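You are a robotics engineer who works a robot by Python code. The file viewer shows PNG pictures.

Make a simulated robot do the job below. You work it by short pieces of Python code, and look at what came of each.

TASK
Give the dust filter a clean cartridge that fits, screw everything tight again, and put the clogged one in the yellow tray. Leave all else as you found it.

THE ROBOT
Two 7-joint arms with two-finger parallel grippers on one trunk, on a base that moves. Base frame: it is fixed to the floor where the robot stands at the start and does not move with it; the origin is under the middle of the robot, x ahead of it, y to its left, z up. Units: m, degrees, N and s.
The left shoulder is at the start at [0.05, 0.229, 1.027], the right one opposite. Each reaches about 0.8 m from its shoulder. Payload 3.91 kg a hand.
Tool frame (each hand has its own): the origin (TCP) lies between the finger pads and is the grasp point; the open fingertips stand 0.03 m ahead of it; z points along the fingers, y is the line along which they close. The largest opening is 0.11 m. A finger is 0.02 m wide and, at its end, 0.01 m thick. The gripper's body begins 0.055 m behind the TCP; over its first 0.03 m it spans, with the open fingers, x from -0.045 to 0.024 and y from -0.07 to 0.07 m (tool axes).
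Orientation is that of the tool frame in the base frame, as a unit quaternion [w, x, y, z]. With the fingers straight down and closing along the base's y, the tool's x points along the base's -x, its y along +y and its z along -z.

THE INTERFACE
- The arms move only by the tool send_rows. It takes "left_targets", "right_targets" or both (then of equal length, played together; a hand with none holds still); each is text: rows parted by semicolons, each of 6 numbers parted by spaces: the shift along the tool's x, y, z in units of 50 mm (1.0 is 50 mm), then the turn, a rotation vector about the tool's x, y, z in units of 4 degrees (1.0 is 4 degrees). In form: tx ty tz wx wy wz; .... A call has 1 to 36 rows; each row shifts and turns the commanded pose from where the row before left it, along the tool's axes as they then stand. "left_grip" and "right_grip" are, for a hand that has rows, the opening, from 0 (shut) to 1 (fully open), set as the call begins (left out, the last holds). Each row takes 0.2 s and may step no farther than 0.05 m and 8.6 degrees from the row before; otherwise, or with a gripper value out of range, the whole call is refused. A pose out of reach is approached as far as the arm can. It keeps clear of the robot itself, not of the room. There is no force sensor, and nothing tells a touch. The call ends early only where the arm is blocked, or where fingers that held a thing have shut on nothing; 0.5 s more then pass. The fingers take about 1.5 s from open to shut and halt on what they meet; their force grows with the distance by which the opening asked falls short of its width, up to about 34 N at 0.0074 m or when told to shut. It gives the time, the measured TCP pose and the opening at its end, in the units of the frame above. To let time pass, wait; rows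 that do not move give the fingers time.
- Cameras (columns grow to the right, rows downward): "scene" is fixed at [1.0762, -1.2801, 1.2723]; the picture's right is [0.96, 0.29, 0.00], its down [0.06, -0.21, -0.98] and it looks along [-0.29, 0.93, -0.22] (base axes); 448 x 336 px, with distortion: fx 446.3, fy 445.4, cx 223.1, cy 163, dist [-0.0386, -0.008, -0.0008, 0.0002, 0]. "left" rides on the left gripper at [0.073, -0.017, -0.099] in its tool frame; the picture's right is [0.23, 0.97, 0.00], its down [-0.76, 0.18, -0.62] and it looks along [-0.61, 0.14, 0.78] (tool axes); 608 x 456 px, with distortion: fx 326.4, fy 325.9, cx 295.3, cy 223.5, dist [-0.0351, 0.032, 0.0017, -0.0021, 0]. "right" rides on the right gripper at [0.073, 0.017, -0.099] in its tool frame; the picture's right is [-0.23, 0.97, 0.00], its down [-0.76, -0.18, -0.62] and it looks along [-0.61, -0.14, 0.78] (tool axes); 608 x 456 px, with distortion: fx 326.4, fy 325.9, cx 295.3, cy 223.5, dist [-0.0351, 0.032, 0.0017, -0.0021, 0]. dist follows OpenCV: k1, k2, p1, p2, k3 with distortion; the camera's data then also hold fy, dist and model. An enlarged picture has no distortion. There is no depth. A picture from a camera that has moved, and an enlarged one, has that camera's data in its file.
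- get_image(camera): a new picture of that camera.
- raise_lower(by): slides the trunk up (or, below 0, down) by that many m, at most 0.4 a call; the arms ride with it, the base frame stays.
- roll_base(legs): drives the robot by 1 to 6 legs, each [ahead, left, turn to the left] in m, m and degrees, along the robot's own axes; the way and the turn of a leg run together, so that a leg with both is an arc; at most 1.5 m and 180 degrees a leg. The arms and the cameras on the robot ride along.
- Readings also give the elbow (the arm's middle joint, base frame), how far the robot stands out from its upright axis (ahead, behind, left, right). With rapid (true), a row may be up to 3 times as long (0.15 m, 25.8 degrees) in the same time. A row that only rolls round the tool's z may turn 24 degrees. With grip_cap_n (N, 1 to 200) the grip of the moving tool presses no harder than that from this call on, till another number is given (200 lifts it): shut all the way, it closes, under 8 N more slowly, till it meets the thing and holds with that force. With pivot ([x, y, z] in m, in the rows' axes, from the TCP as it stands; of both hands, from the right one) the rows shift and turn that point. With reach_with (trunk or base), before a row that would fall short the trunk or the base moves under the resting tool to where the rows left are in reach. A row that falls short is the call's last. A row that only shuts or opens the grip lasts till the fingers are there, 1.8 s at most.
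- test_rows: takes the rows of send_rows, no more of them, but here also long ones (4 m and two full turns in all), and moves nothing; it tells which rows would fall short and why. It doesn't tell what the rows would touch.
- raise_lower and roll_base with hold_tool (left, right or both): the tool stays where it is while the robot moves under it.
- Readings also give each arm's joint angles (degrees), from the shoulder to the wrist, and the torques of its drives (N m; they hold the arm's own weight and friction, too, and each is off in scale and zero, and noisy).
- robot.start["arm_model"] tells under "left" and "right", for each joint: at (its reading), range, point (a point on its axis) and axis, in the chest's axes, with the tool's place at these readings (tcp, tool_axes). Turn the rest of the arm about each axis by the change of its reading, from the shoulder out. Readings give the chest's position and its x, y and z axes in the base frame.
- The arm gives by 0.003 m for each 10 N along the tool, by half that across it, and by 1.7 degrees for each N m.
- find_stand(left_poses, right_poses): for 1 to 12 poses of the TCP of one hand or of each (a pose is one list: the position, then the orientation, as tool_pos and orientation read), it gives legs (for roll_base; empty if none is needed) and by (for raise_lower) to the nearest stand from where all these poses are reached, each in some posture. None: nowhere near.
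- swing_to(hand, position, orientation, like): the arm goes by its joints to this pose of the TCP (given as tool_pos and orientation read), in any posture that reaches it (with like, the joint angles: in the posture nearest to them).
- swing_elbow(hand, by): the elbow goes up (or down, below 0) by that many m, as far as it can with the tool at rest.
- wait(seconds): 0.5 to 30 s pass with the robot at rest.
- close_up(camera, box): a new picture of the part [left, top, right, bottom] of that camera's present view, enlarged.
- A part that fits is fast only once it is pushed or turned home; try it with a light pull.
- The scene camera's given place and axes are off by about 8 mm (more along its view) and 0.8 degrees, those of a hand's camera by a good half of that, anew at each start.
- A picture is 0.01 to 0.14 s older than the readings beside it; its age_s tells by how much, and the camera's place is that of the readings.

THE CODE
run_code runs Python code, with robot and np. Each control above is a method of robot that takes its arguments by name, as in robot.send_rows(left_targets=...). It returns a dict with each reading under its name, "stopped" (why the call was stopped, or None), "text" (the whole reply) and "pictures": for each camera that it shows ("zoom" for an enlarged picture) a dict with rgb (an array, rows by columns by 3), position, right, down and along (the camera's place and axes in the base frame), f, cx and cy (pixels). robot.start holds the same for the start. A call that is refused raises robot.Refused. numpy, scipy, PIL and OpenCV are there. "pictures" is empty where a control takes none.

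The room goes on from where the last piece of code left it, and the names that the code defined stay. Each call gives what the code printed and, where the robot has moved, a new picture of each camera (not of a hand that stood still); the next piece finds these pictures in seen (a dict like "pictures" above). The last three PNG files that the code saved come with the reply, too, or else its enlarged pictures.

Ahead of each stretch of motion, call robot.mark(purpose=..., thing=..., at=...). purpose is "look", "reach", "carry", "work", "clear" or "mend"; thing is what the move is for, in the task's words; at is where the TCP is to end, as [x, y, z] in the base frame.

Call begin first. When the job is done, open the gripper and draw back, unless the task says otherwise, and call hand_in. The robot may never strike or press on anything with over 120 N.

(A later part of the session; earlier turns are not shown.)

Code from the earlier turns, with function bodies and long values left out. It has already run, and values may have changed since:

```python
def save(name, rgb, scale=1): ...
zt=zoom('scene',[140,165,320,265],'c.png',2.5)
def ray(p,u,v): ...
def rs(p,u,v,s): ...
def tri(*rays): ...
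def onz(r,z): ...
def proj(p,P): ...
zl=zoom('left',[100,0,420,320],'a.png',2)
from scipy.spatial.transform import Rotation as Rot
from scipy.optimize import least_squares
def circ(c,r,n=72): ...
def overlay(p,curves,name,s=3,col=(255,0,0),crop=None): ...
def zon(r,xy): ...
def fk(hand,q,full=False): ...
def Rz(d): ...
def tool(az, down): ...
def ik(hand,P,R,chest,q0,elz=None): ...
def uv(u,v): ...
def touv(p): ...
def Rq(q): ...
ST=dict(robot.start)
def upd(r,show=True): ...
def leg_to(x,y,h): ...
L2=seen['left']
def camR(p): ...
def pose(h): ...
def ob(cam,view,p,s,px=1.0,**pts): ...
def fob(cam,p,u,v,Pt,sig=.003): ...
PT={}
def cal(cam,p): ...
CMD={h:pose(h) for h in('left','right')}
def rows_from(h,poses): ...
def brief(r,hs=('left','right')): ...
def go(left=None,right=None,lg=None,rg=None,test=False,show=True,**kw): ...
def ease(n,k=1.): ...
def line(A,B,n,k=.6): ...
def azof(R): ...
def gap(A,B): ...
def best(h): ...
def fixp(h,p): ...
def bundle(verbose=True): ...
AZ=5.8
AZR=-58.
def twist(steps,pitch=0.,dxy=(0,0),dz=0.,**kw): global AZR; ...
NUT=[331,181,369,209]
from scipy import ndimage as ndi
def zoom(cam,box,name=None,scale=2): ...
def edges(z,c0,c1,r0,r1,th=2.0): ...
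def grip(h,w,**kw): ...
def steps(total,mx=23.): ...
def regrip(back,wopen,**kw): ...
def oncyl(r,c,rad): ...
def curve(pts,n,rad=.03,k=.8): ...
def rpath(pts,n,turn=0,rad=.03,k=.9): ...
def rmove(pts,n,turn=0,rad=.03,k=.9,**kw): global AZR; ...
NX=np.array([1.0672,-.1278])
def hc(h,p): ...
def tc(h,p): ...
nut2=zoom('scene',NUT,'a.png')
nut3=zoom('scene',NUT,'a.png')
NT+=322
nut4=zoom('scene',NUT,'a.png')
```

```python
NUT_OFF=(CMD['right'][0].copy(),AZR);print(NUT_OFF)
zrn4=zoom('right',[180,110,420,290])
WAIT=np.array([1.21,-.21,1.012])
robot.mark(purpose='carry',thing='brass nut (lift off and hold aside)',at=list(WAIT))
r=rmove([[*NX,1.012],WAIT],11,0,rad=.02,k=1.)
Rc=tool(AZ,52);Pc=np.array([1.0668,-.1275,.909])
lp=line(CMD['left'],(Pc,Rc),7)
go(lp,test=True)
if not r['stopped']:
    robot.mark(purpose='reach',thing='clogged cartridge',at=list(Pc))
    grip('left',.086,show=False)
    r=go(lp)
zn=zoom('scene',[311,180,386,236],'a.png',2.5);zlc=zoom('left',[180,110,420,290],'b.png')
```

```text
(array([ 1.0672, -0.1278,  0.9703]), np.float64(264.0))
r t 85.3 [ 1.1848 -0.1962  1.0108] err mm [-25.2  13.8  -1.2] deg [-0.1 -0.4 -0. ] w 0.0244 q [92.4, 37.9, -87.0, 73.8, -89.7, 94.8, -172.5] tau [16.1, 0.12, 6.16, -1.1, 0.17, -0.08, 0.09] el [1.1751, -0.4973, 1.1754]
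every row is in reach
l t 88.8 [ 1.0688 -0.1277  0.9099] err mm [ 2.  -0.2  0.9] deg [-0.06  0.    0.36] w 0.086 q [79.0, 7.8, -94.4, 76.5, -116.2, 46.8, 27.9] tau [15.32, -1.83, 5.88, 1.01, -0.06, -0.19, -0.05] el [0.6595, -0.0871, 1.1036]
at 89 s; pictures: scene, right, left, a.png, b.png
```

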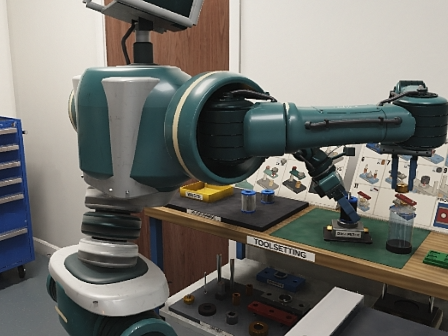

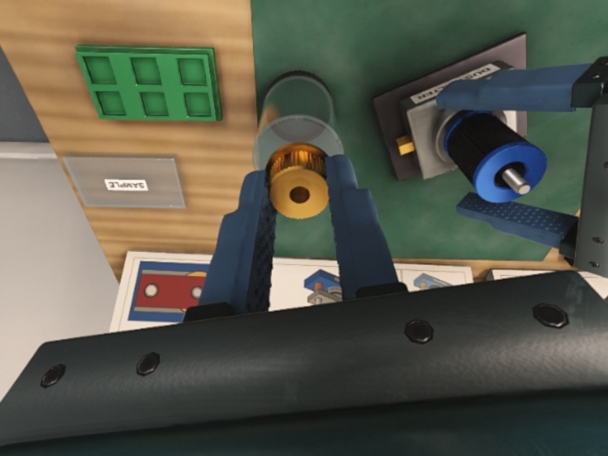

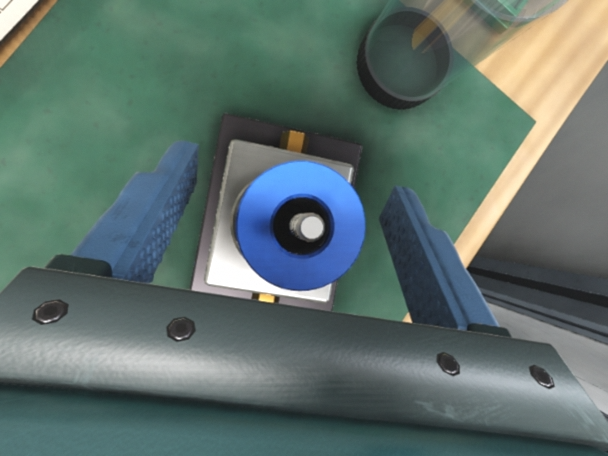

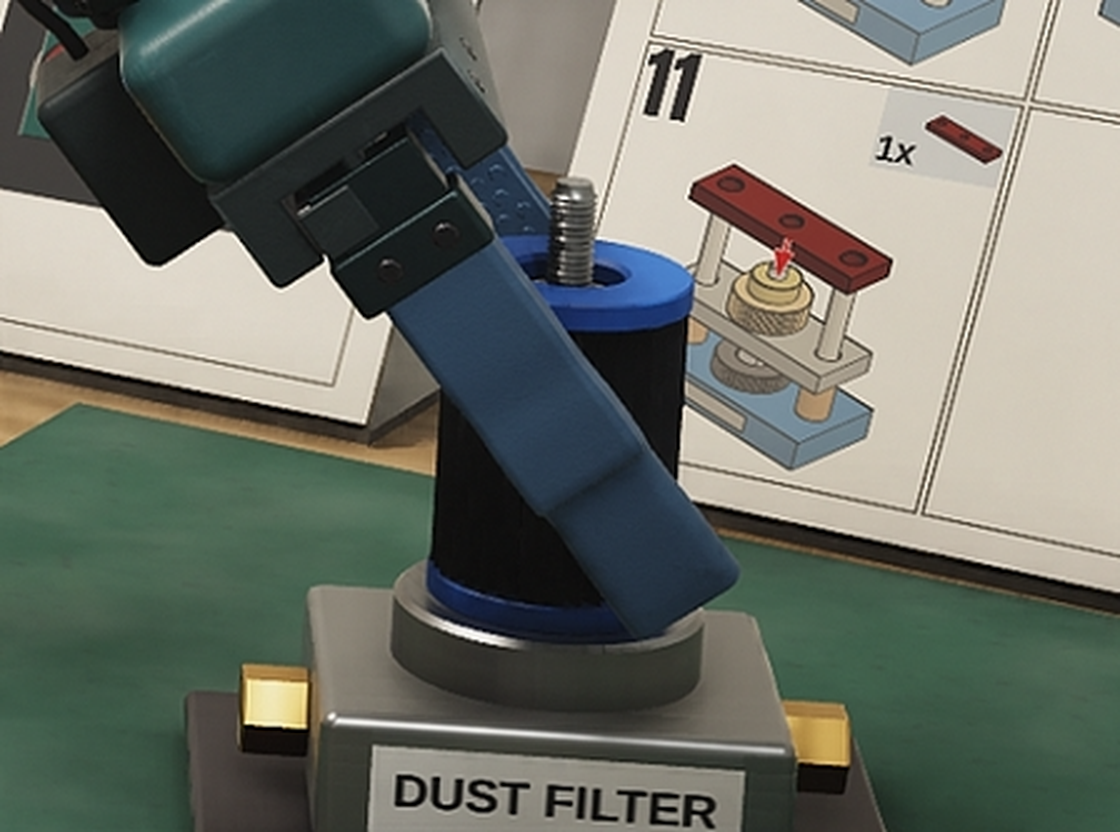

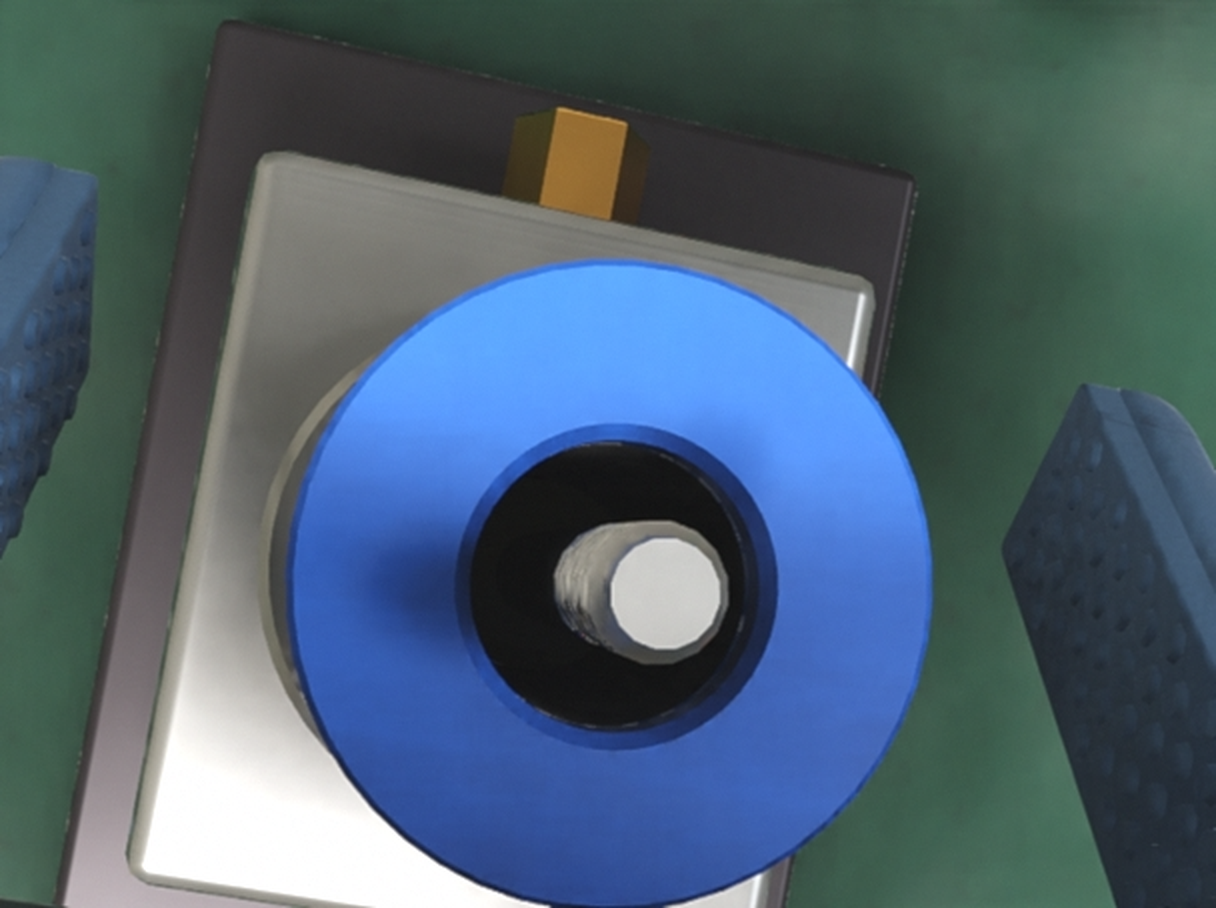

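```python
print(ST['text'])
def bluemask(rgb):
    a=rgb.astype(float);return (a[...,2]>a[...,0]+55)&(a[...,2]>a[...,1]+35)
def fitcirc(XY):
    A=np.c_[2*XY,np.ones(len(XY))];s=np.linalg.lstsq(A,(XY**2).sum(1),rcond=None)[0]
    f=least_squares(lambda p:np.linalg.norm(XY-p[:2],axis=1)-p[2],[s[0],s[1],np.sqrt(s[2]+s[0]**2+s[1]**2)],loss='cauchy',f_scale=.0002)
    return f.x
zl_=hc('left',zlc)
print(fitcirc(np.array([onz(rs(zl_,*a,2),.927)[:2] for a in [(610,259),(932,580),(286,585),(610,906),(382,352),(838,352),(838,812),(382,813)]])),best('left')[0])
print('rod',tri(rs(zl_,668,593,2),rs(cal('scene',zn),575,182,2.5)))
cs=[]
for a,b,c in [((497,435),(249,246),(931,131)),((788,593),(400,199),(1148,125)),((631,779),(579,235),(1056,319)),((371,666),(438,288),(886,321))]:
    p,e=tri(rs(cal('left',zl),*a,2),rs(cal('scene',zt),*b,2.5));cs.append(p);print(p,e)
Tray=np.mean(cs,0);print(Tray)
print('floor corner',tri(rs(cal('left',zl),630,732,2),rs(cal('left',L2),897,298,2)))
print('floor corner',tri(rs(cal('scene',zt),400,240,2.5),rs(cal('left',L2),1036,297,2)))
ch=[*ST['chest position'],55.7]
for az in(5.8,25,40):
    for n,P in(('tray',[*Tray[:2],.879]),('trayup',[*Tray[:2],.98]),('spare',[*PT['tall'][:2],.877])):
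        print(az,n,ik('left',P,tool(az,52),ch,np.array(ST['left_joint angles']),1.1))
```

```text
clock: 88.8
left_tool_pos: [1.0688, -0.1277, 0.9099]
left_orientation: [-0.017, 0.944, 0.051, 0.325]
left_width: 0.086
left_joint angles: [79.0, 7.8, -94.4, 76.5, -116.2, 46.8, 27.9]
left_joint torques: [15.32, -1.83, 5.88, 1.01, -0.06, -0.19, -0.05]
left_elbow: [0.6595, -0.0871, 1.1036]
right_tool_pos: [1.1847, -0.1961, 1.0105]
right_orientation: [0.001, -0.669, 0.743, -0.002]
right_width: 0.0244
right_joint angles: [92.4, 37.9, -87.1, 73.8, -89.6, 94.7, -172.4]
right_joint torques: [15.91, 0.23, 6.57, -1.38, 0.06, 0.03, 0.04]
right_elbow: [1.1737, -0.4937, 1.1771]
left joints allow a turn about the tool's z of: [210.0, -180.0]
trunk travel left (down, up): [-0.386, 0.117]
robot x, y, heading: [0.6661, -0.5225, 55.7]
stands out: [0.609, 0.295, 0.312, 0.467]
chest position: [0.6671, -0.5211, 1.1645]
chest axes: [[0.5632, 0.8263, -0.0001], [-0.8263, 0.5632, 0.0001], [0.0001, 0.0, 1.0]]
[ 1.0683 -0.1273  0.0209] [ 1.0678 -0.1277  0.9094]
rod (array([ 1.0674, -0.1274,  0.9437]), [0.0006835605845506882, 0.0006835605845503525])
[0.5261 0.0356 0.8649] [0.0009007406103760416, 0.0009007406103760372]
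[0.5691 0.1543 0.8638] [0.0010882455883070867, 0.0010882455883070873]
[0.6872 0.1119 0.8644] [0.000314220792835579, 0.0003142207928355919]
[ 0.6459 -0.0069  0.8642] [0.0015831305324594126, 0.0015831305324592493]
[0.6071 0.0737 0.8643]
floor corner (array([0.6747, 0.108 , 0.8462]), [0.00016787668670101565, 0.0001678766867011417])
floor corner (array([0.5729, 0.1475, 0.8423]), [0.0006442250036161589, 0.0006442250036162325])
5.8 tray (array([ 24.,  78., -39.,  97., -75.,  48., -49.]), 0.0, array([ 0.283, -0.144,  1.1  ]))
5.8 trayup (array([ 16.,  77., -12., 102., -78.,  66., -39.]), 0.0, array([ 0.279, -0.149,  1.1  ]))
5.8 spare (array([  66.,   62.,  -89.,  114., -113.,   39.,    7.]), 0.0, array([ 0.371, -0.078,  1.1  ]))
25 tray (array([  9.,  79., -26., 106., -96.,  40., -15.]), 0.0, array([ 0.272, -0.157,  1.1  ]))
25 trayup (array([  1.,  78.,   1., 111., -93.,  59., -12.]), 0.0, array([ 0.267, -0.163,  1.1  ]))
25 spare (array([  68.,   60.,  -93.,  120., -137.,   47.,   45.]), 0.0, array([ 0.381, -0.074,  1.1  ]))
40 tray (array([   8.,   79.,  -26.,  112., -118.,   40.,   17.]), 0.0, array([ 0.271, -0.158,  1.1  ]))
40 trayup (array([  -1.,   78.,    2.,  117., -108.,   59.,   13.]), 0.0, array([ 0.266, -0.164,  1.1  ]))
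40 spare (array([  71.,   56.,  -96.,  123., -147.,   58.,   68.]), 0.0, array([ 0.401, -0.065,  1.1  ]))
at 89 s; pictures: none, as the robot has not moved
```

```python
robot.mark(purpose='carry',thing='clogged cartridge (to the yellow tray)',at=[*Tray[:2],.88])
r=grip('left',0)
zl_old=zoom('left',[180,110,420,290]);CART_SEAT=(CMD['left'][0].copy(),best('left')[0])
r=go(line(CMD['left'],(Pc+[0,0,.02],Rc),3))
zn=zoom('scene',[311,185,386,245],'a.png',2.5);zlc=zoom('left',[180,110,420,290])
save('b.png',np.hstack([zl_old['rgb'],zlc['rgb']]))
```

```text
l t 90.2 [ 1.0685 -0.128   0.9097] err mm [ 1.7 -0.5  0.7] deg [-0.02  0.    0.26] w 0.0407 q [79.0, 7.9, -94.4, 76.6, -116.3, 46.8, 27.9] tau [14.93, -1.03, 6.04, 0.28, -0.02, -0.28, 0.01] el [0.6595, -0.0871, 1.1036]
l t 91.2 [ 1.0674 -0.1268  0.9283] err mm [ 0.6  0.7 -0.7] deg [-0.14  0.11  0.22] w 0.0407 q [81.4, 8.1, -94.4, 77.6, -114.1, 47.9, 28.1] tau [16.15, -0.56, 6.32, 0.34, -0.09, -0.23, -0.1] el [0.6612, -0.0864, 1.1198]
at 91 s; pictures: scene, left, a.png, b.png
```

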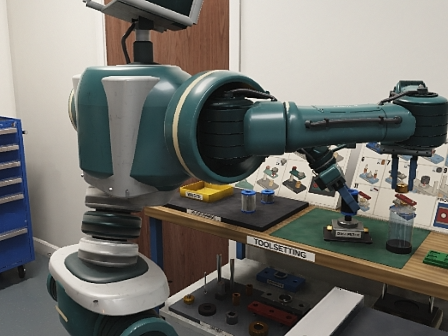

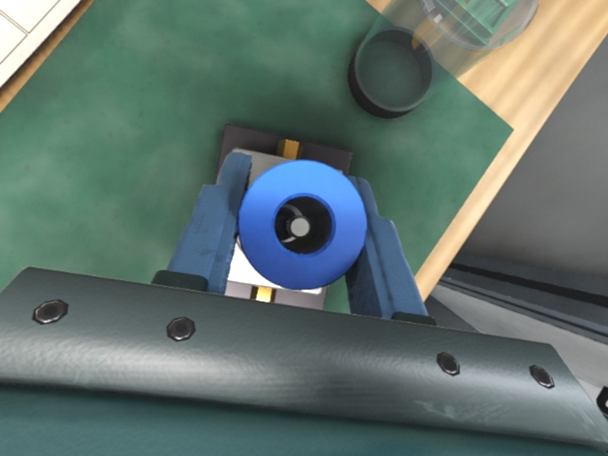

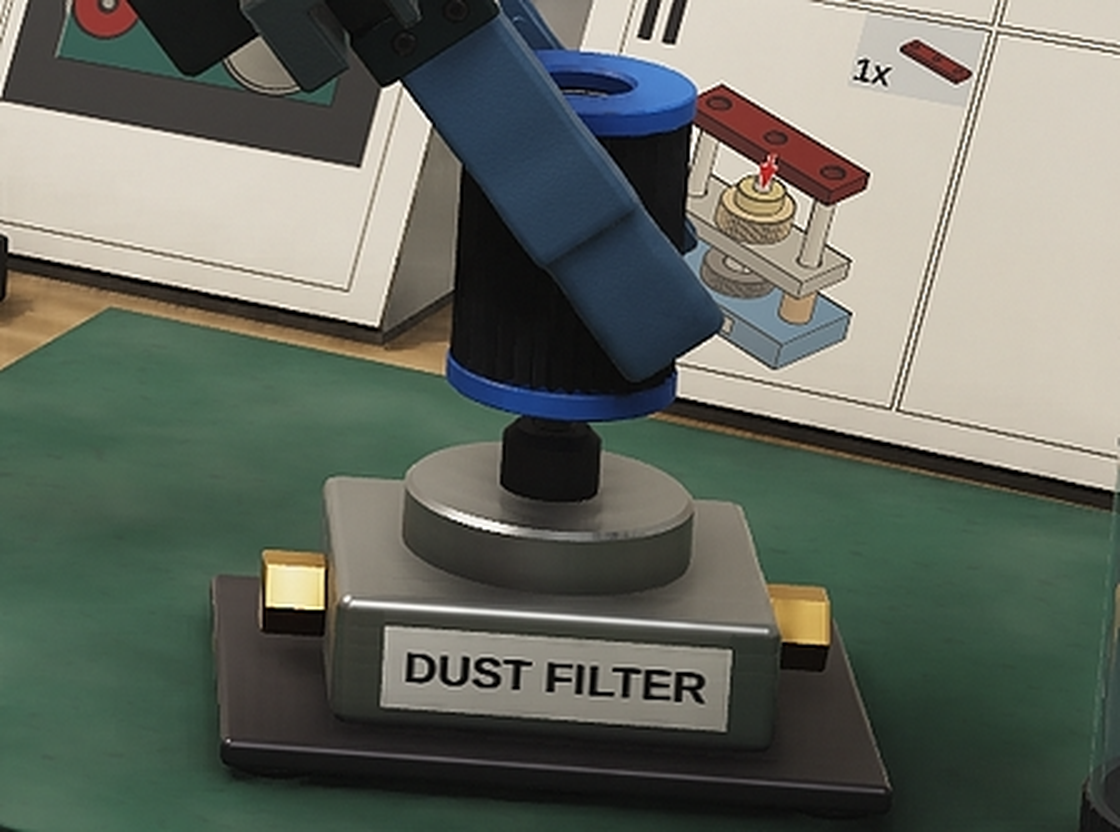

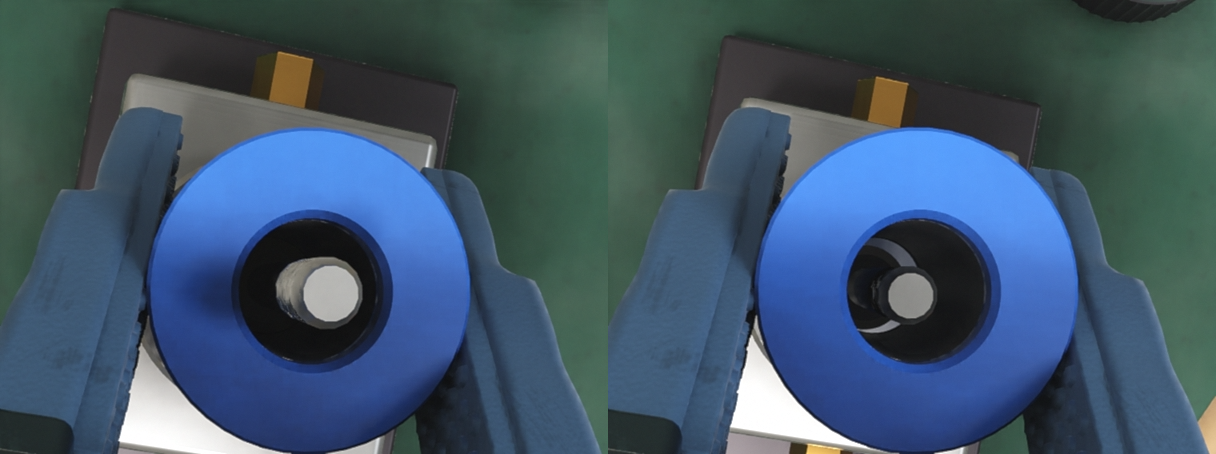

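```python
def lpath(pts,n,R1=None,rad=.03,k=.9):
    P0,R0=CMD['left'];Ps=curve([P0]+pts,n,rad,k)
    rv=np.zeros(3) if R1 is None else Rot.from_matrix(R1@R0.T).as_rotvec()
    return [(P,Rot.from_rotvec(rv*s).as_matrix()@R0) for P,s in zip(Ps,ease(n,k))]
TP=np.array([.610,.074])
lp=lpath([[*Pc[:2],1.017],[*TP,.99],[*TP,.895]],24,tool(20,52),rad=[.025,.045],k=.9)
go(lp,test=True)
r=go(lp)
zt2=zoom('scene',[170,150,260,217],'a.png',2.5);Lt=robot.get_image(camera='left')['pictures']['left'];save('b.png',Lt['rgb'],2)
zrod=zoom('scene',[311,185,386,245],'c.png',2.5)
```

```text
every row is in reach
l t 96.4 [0.6102 0.0745 0.8945] err mm [ 0.2  0.5 -0.5] deg [ 0.29  0.15 -0.05] w 0.0407 q [73.2, 84.6, -94.6, 104.9, -81.9, 33.6, -24.3] tau [8.89, 2.97, 6.3, 0.5, 0.33, -0.23, 0.0] el [0.277, -0.1398, 1.1498]
at 96 s; pictures: scene, left, a.png, b.png, c.png
```

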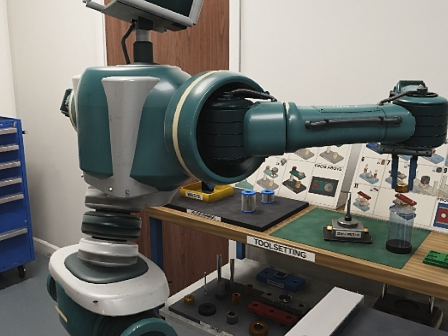

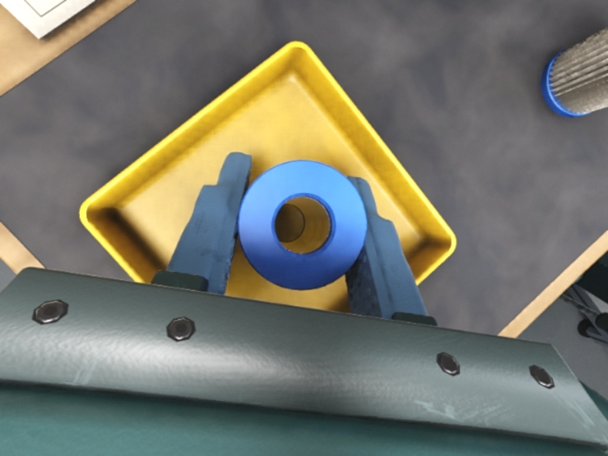

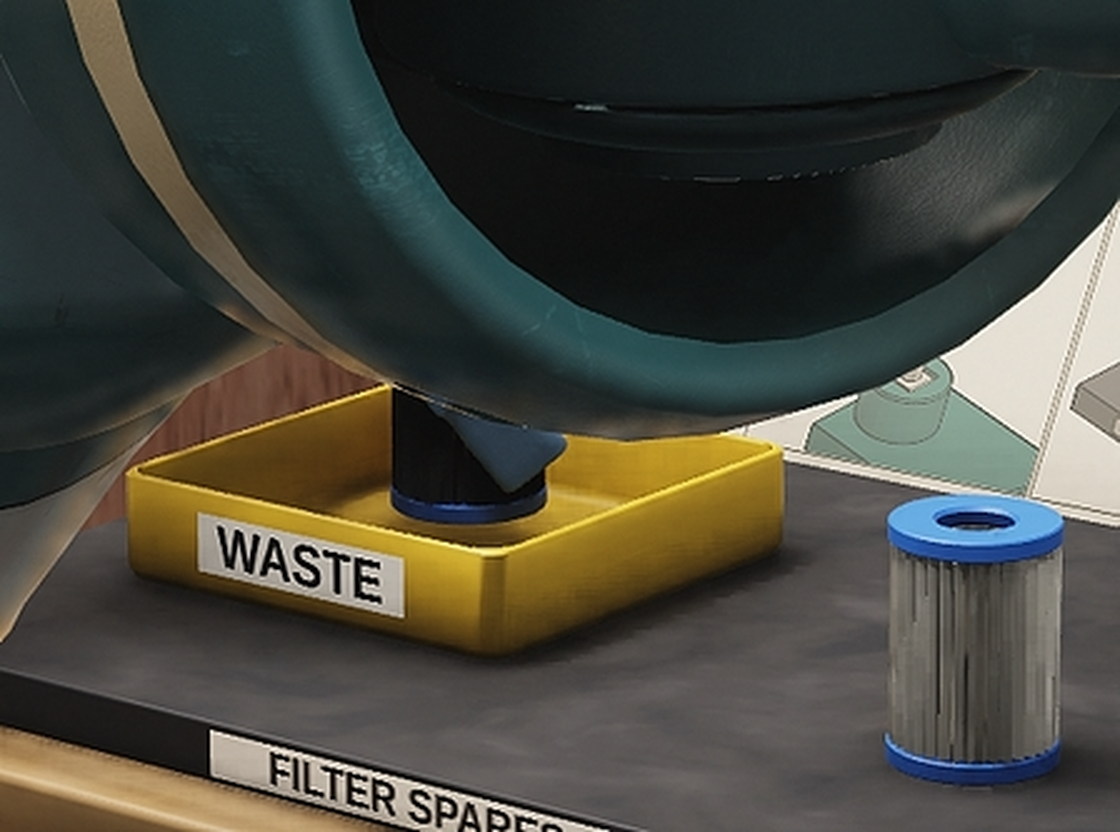

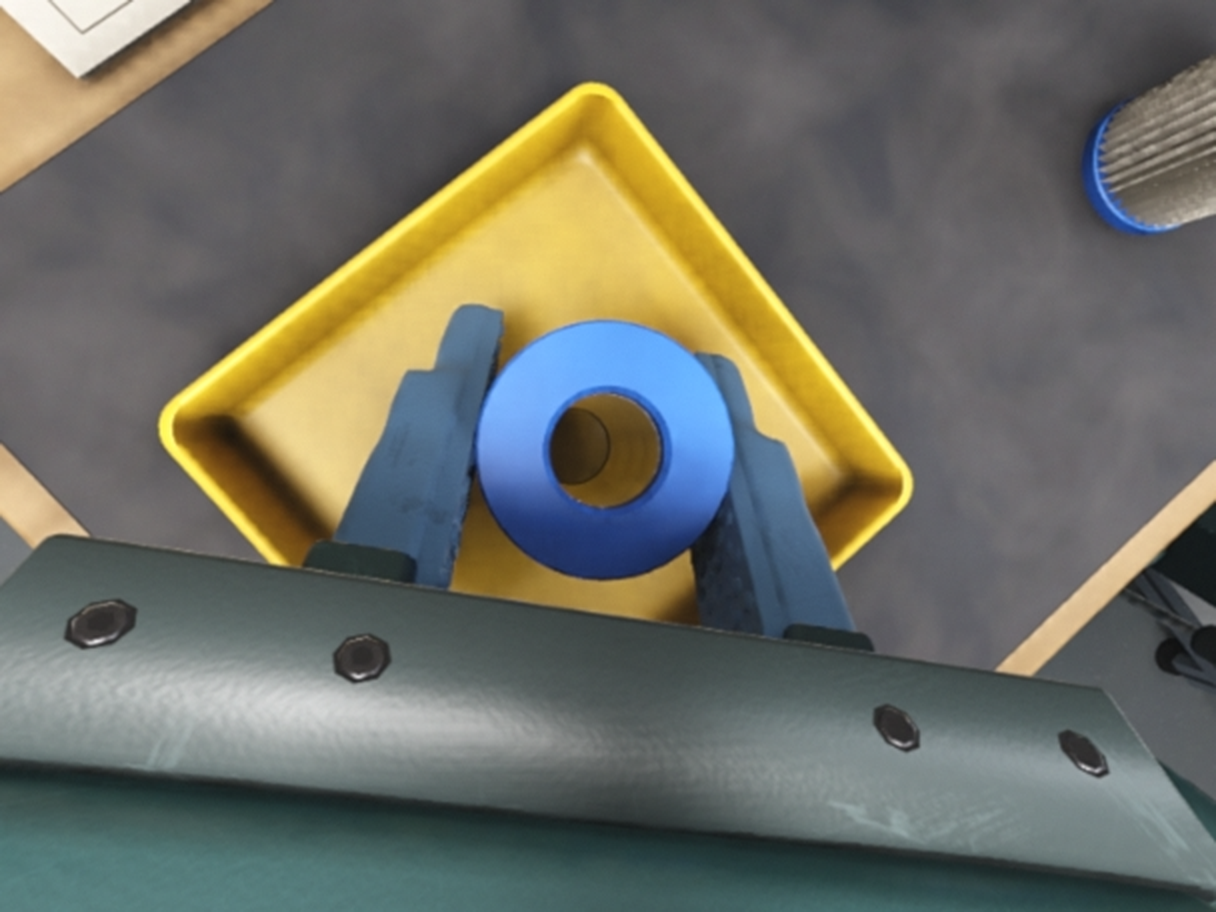

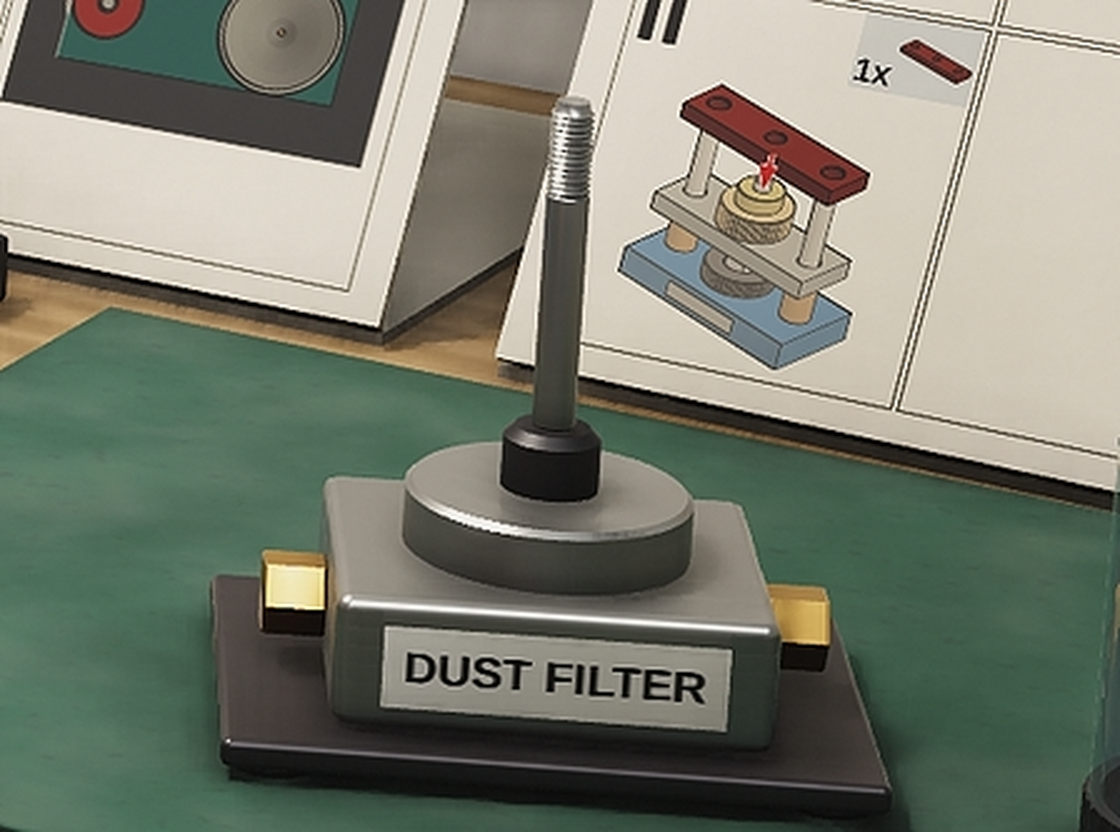

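```python
Ltc=hc('left',Lt)
print(tri(rs(Ltc,584,153,2),rs(cal('left',L2),897,298,2),rs(cal('left',zl),630,730,2)))
print(tri(rs(Ltc,240,416,2),rs(cal('left',L2),1036,297,2),rs(cal('scene',zt),400,241,2.5)))
zz=zoom('left',[60,30,360,255],'a.png',2);zz=hc('left',zz)
print('cart bottom',oncyl(rs(cal('scene',zt2),470,523,2.5),TP,.021))
print('tall bottom',oncyl(rs(cal('scene',zt2),972,781,2.5),PT['tall'][:2],.021))
```

```text
(array([0.6758, 0.1086, 0.8461]), [0.0028790825639174026, 0.0011776847407384422, 0.0019513349390314274])
(array([0.5735, 0.1486, 0.8415]), [0.0020049358410540253, 0.0006122841635248553, 0.0015133573743246734])
cart bottom [0.6173 0.0543 0.8532]
tall bottom [ 0.7831 -0.061   0.8367]
at 96 s; pictures: a.png
```

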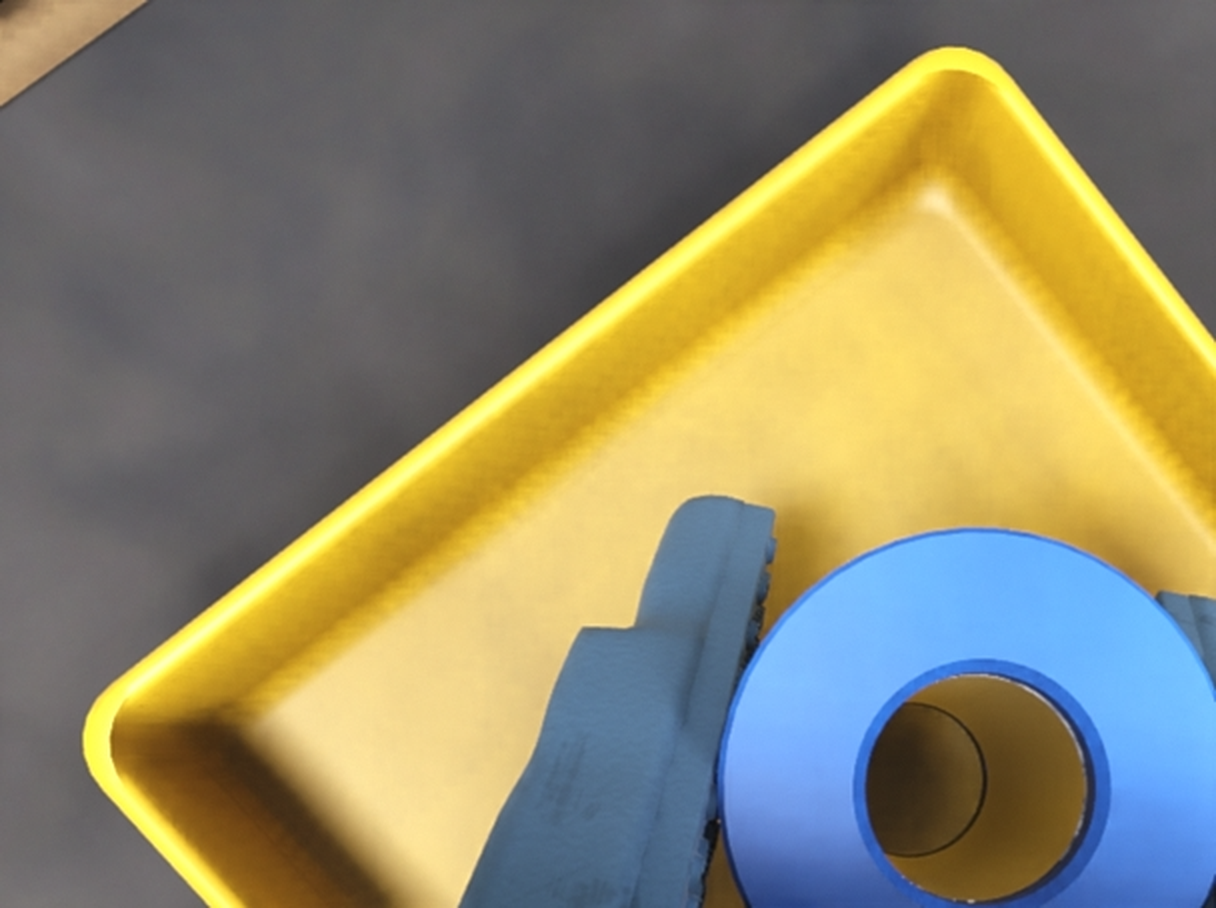

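```python
r=go(line(CMD['left'],([*TP,.880],CMD['left'][1]),4,1.))
zt3=zoom('scene',[170,150,260,217],'a.png',2.5)
```

```text
l t 97.5 [0.6095 0.0727 0.8817] err mm [-0.5 -1.3  1.7] deg [ 0.22  0.14 -0.19] w 0.0407 q [71.5, 83.6, -95.3, 103.8, -81.8, 31.4, -25.3] tau [6.52, 2.81, 4.95, 0.68, 0.32, -0.22, -0.05] el [0.282, -0.1376, 1.1473]
at 98 s; pictures: scene, left, a.png
```

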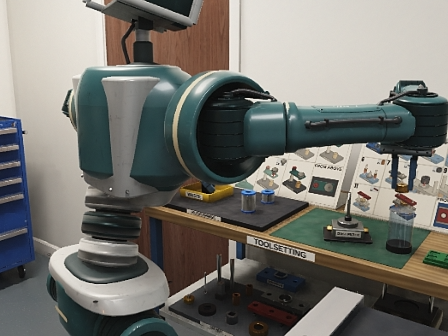

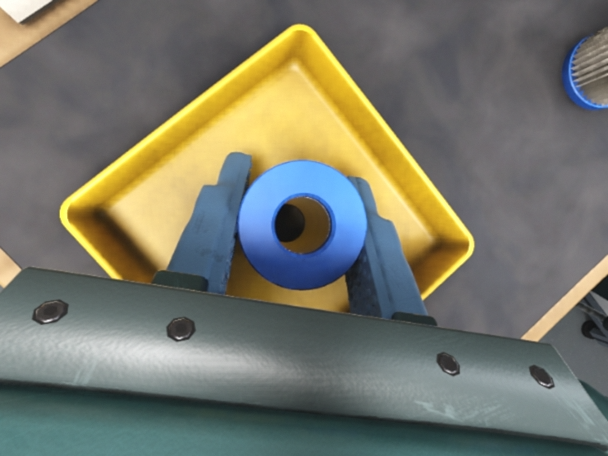

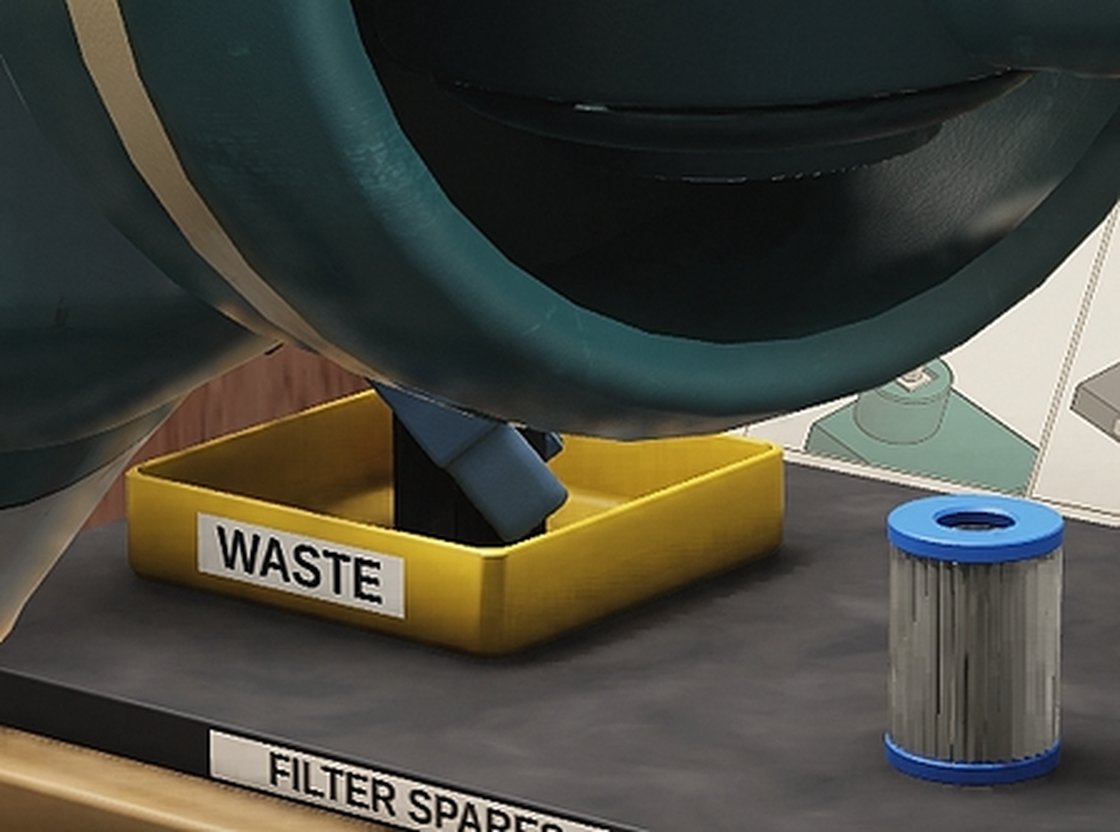

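```python
robot.mark(purpose='clear',thing='clogged cartridge',at=[*TP,.88])
grip('left',.07,show=False)
SP=np.array([.7783,-.0405,.8775])
robot.mark(purpose='reach',thing='clean cartridge (the tall spare)',at=list(SP))
lp=lpath([[*TP,.965],[*SP[:2],.965],SP],17,Rc,rad=[.04,.04],k=.95)
r=go(lp)
zt4=zoom('scene',[200,165,290,232],'a.png',2.5);zlc=zoom('left',[180,110,420,290],'b.png')
```

```text
l t 102.0 [ 0.7777 -0.0421  0.874 ] err mm [-0.6 -1.6 -3.5] deg [-0.19 -0.22  0.07] w 0.0702 q [73.6, 61.9, -97.9, 114.6, -113.3, 35.3, 10.1] tau [10.75, 1.1, 5.72, 1.34, 0.16, -0.41, -0.11] el [0.3767, -0.0727, 1.1168]
at 102 s; pictures: scene, left, a.png, b.png
```

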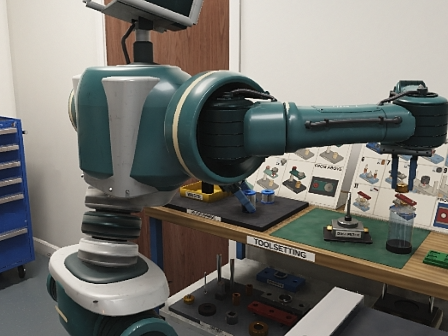

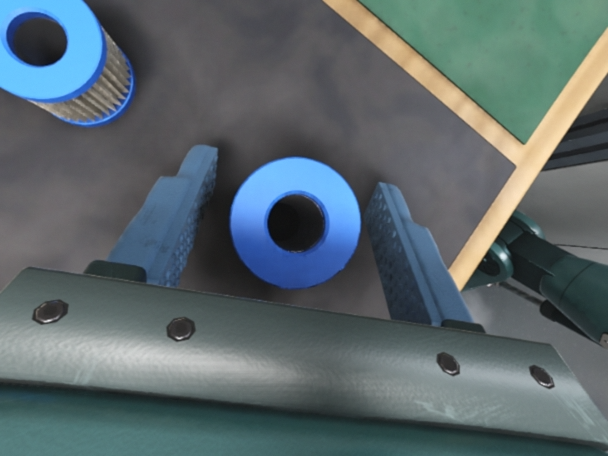

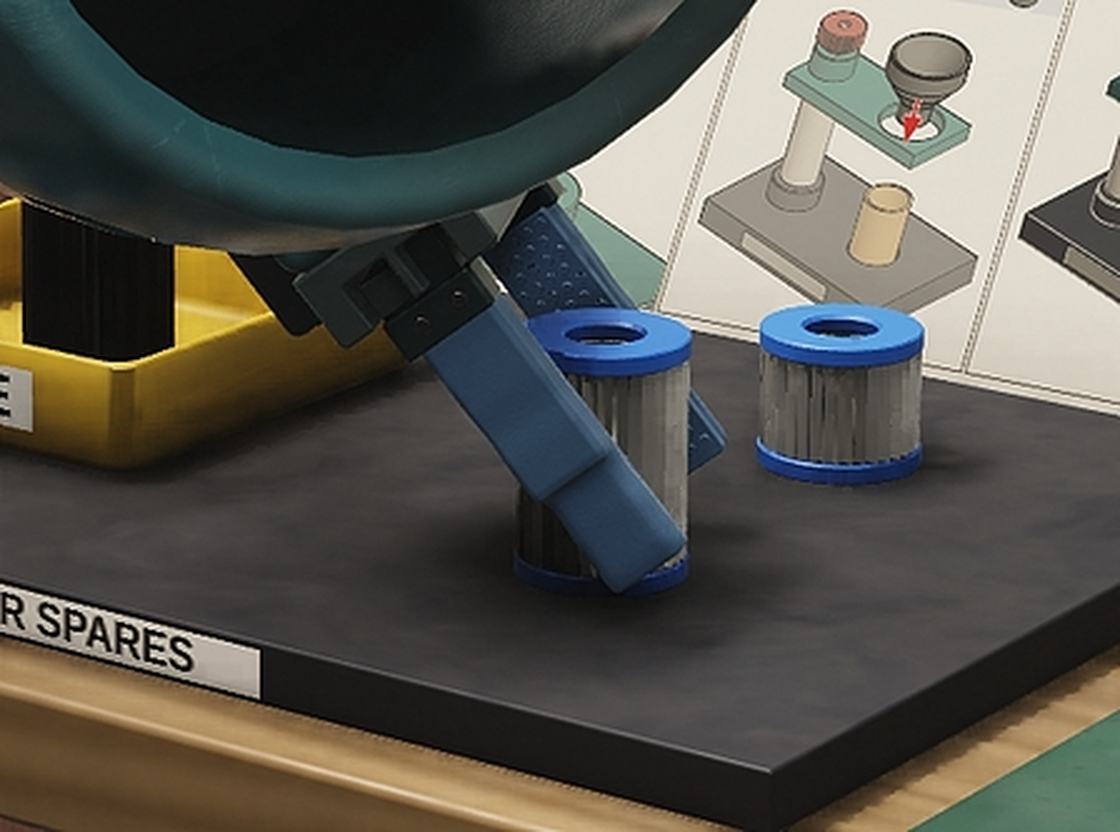

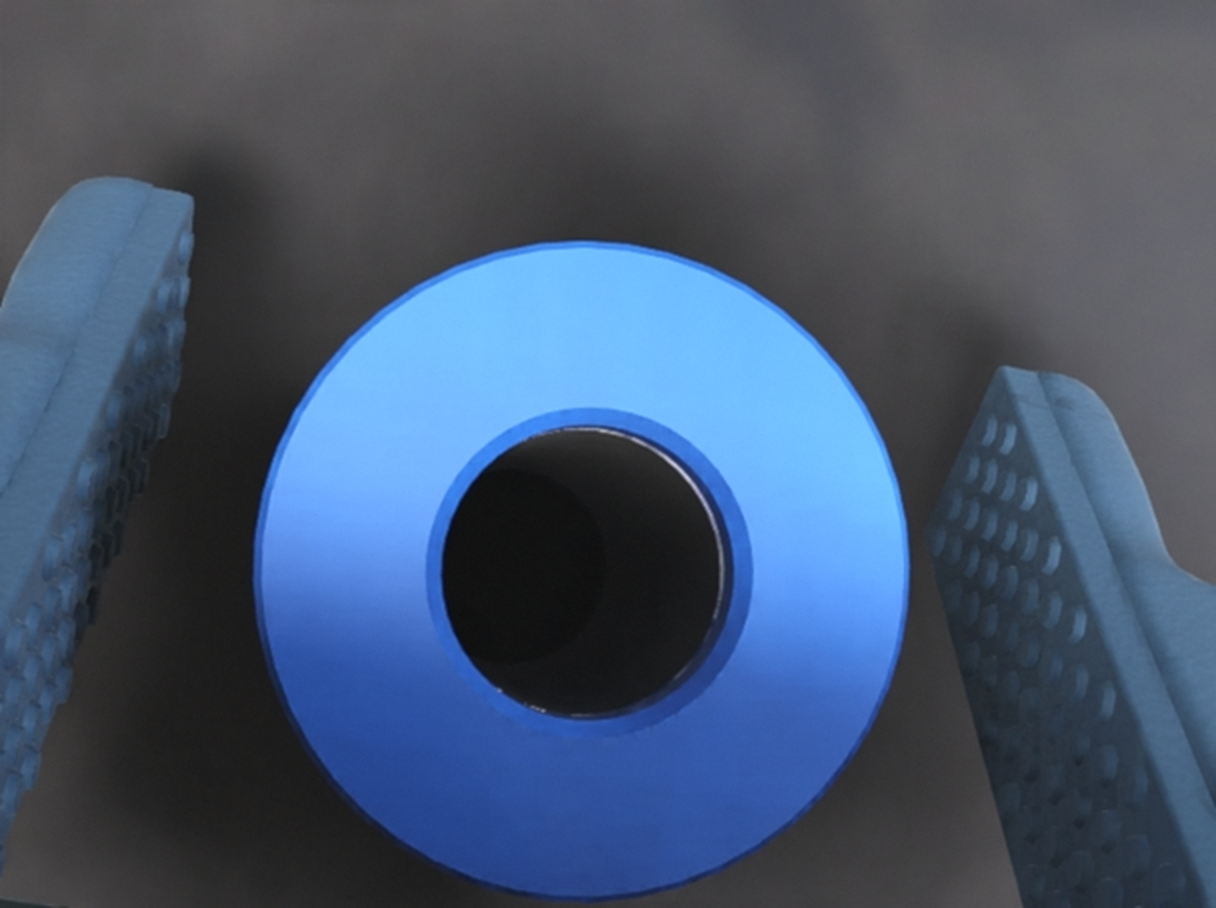

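```python
r=grip('left',0)
zl_new=zoom('left',[180,110,420,290])
save('b.png',np.hstack([zl_old['rgb'],zl_new['rgb']]))
def radial(z,c,r0,r1,angs,ch=None,sign=0):
    a=z['rgb'].astype(float);g=ndi.gaussian_filter(a[...,2]-a[...,0] if ch is None else (a.mean(2) if ch=='g' else a[...,ch]),.8);out=[]
    rr=np.arange(r0,r1,.25)
    for t in np.radians(angs):
        u=c[0]+rr*np.cos(t);v=c[1]+rr*np.sin(t)
        d=np.gradient(ndi.map_coordinates(g,[v,u],order=1,mode='nearest'));d=ndi.gaussian_filter1d(d,3)
        i=np.argmax(np.abs(d) if sign==0 else sign*d);out.append((u[i],v[i]))
    return np.array(out)
def inhand(z):
    pts=radial(z,(309,291),150,175,np.r_[np.arange(200,340,4),np.arange(20,70,4),np.arange(110,160,4)],sign=-1)
    t=tc('left',z);o=Rc@t['position']
    D=np.array([Rc@ray(t,*p)[1] for p in pts])
    c=fitcirc(D[:,:2]/-D[:,2:3]*.1);k=.0209/c[2]
    return o+np.array([c[0],c[1],-.1])*k
print(inhand(zl_old),inhand(zl_new),CART_SEAT,best('left')[0],ST['chest position'])
```

```text
l t 103.2 [ 0.7776 -0.0407  0.876 ] err mm [-0.7 -0.2 -1.5] deg [-0.15 -0.22 -0.04] w 0.0413 q [73.7, 61.9, -97.9, 114.3, -112.4, 35.2, 9.0] tau [10.68, 1.21, 5.93, 0.96, 0.1, -0.4, -0.08] el [0.3767, -0.0727, 1.1168]
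[0.0008 0.     0.0173] [ 0.0011 -0.0001  0.0181] (array([ 1.0668, -0.1275,  0.909 ]), array([ 1.0675, -0.1276,  0.9094])) [ 0.7776 -0.0408  0.8756] [0.6681, -0.522, 1.166]
at 103 s; pictures: scene, left, b.png
```

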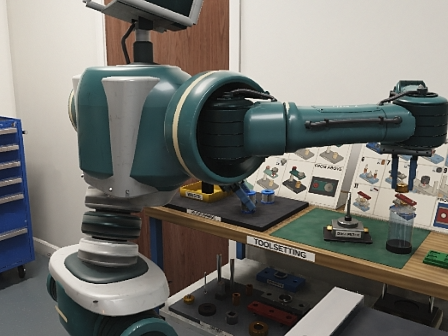

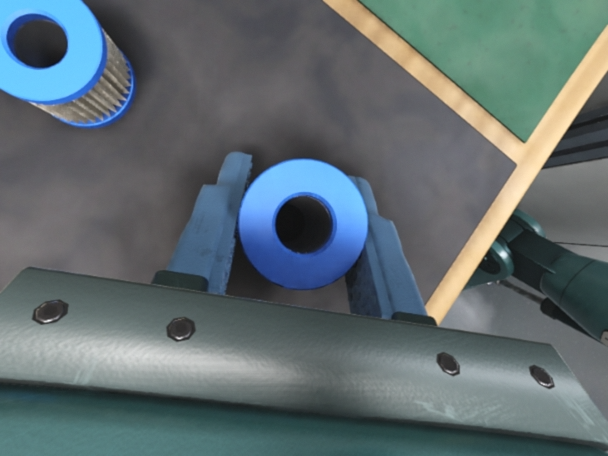

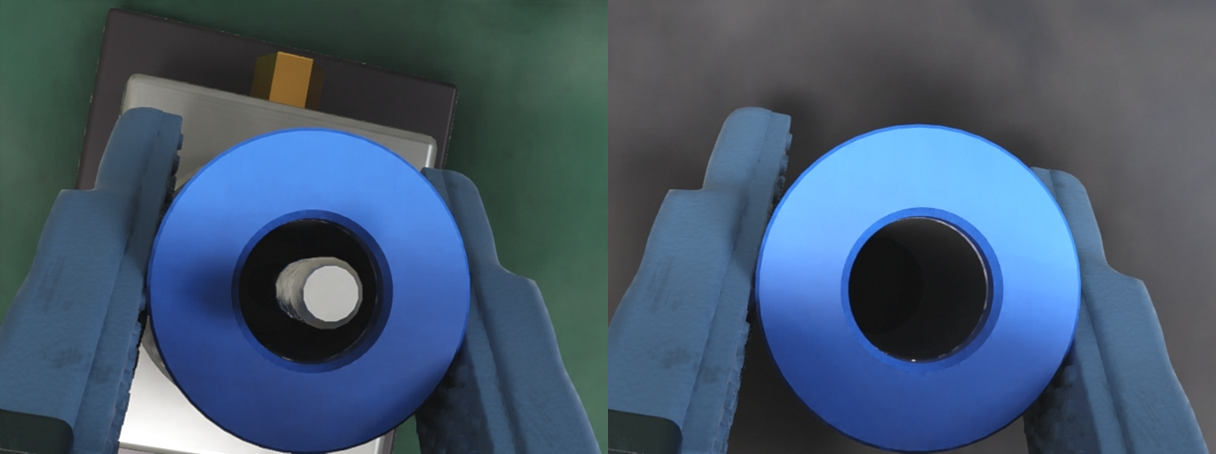

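```python
CX=np.array([1.0666,-.1275])
robot.mark(purpose='carry',thing='clean cartridge (onto the dust filter)',at=[*CX,.908])
lp=lpath([[.79,-.044,.975],[1.0,-.107,1.012],[*CX,1.012],[*CX,.994]],17,None,rad=[.05,.04,.012],k=1.)
r=go(lp)
zn=zoom('scene',[311,165,386,221],'a.png',2.5);zlc=zoom('left',[180,110,420,290],'b.png')
zrr=zoom('right',[428,100,608,290],'c.png')
```

```text
l t 106.9 [ 1.066  -0.128   0.9934] err mm [-0.6 -0.5 -0.6] deg [-0.26 -0.23 -0.08] w 0.0413 q [87.5, 9.3, -90.5, 80.5, -108.2, 53.5, 26.7] tau [15.96, 0.21, 6.77, -0.01, 0.02, -0.36, -0.07] el [0.6543, -0.0767, 1.1496]
at 107 s; pictures: scene, left, a.png, b.png, c.png
```

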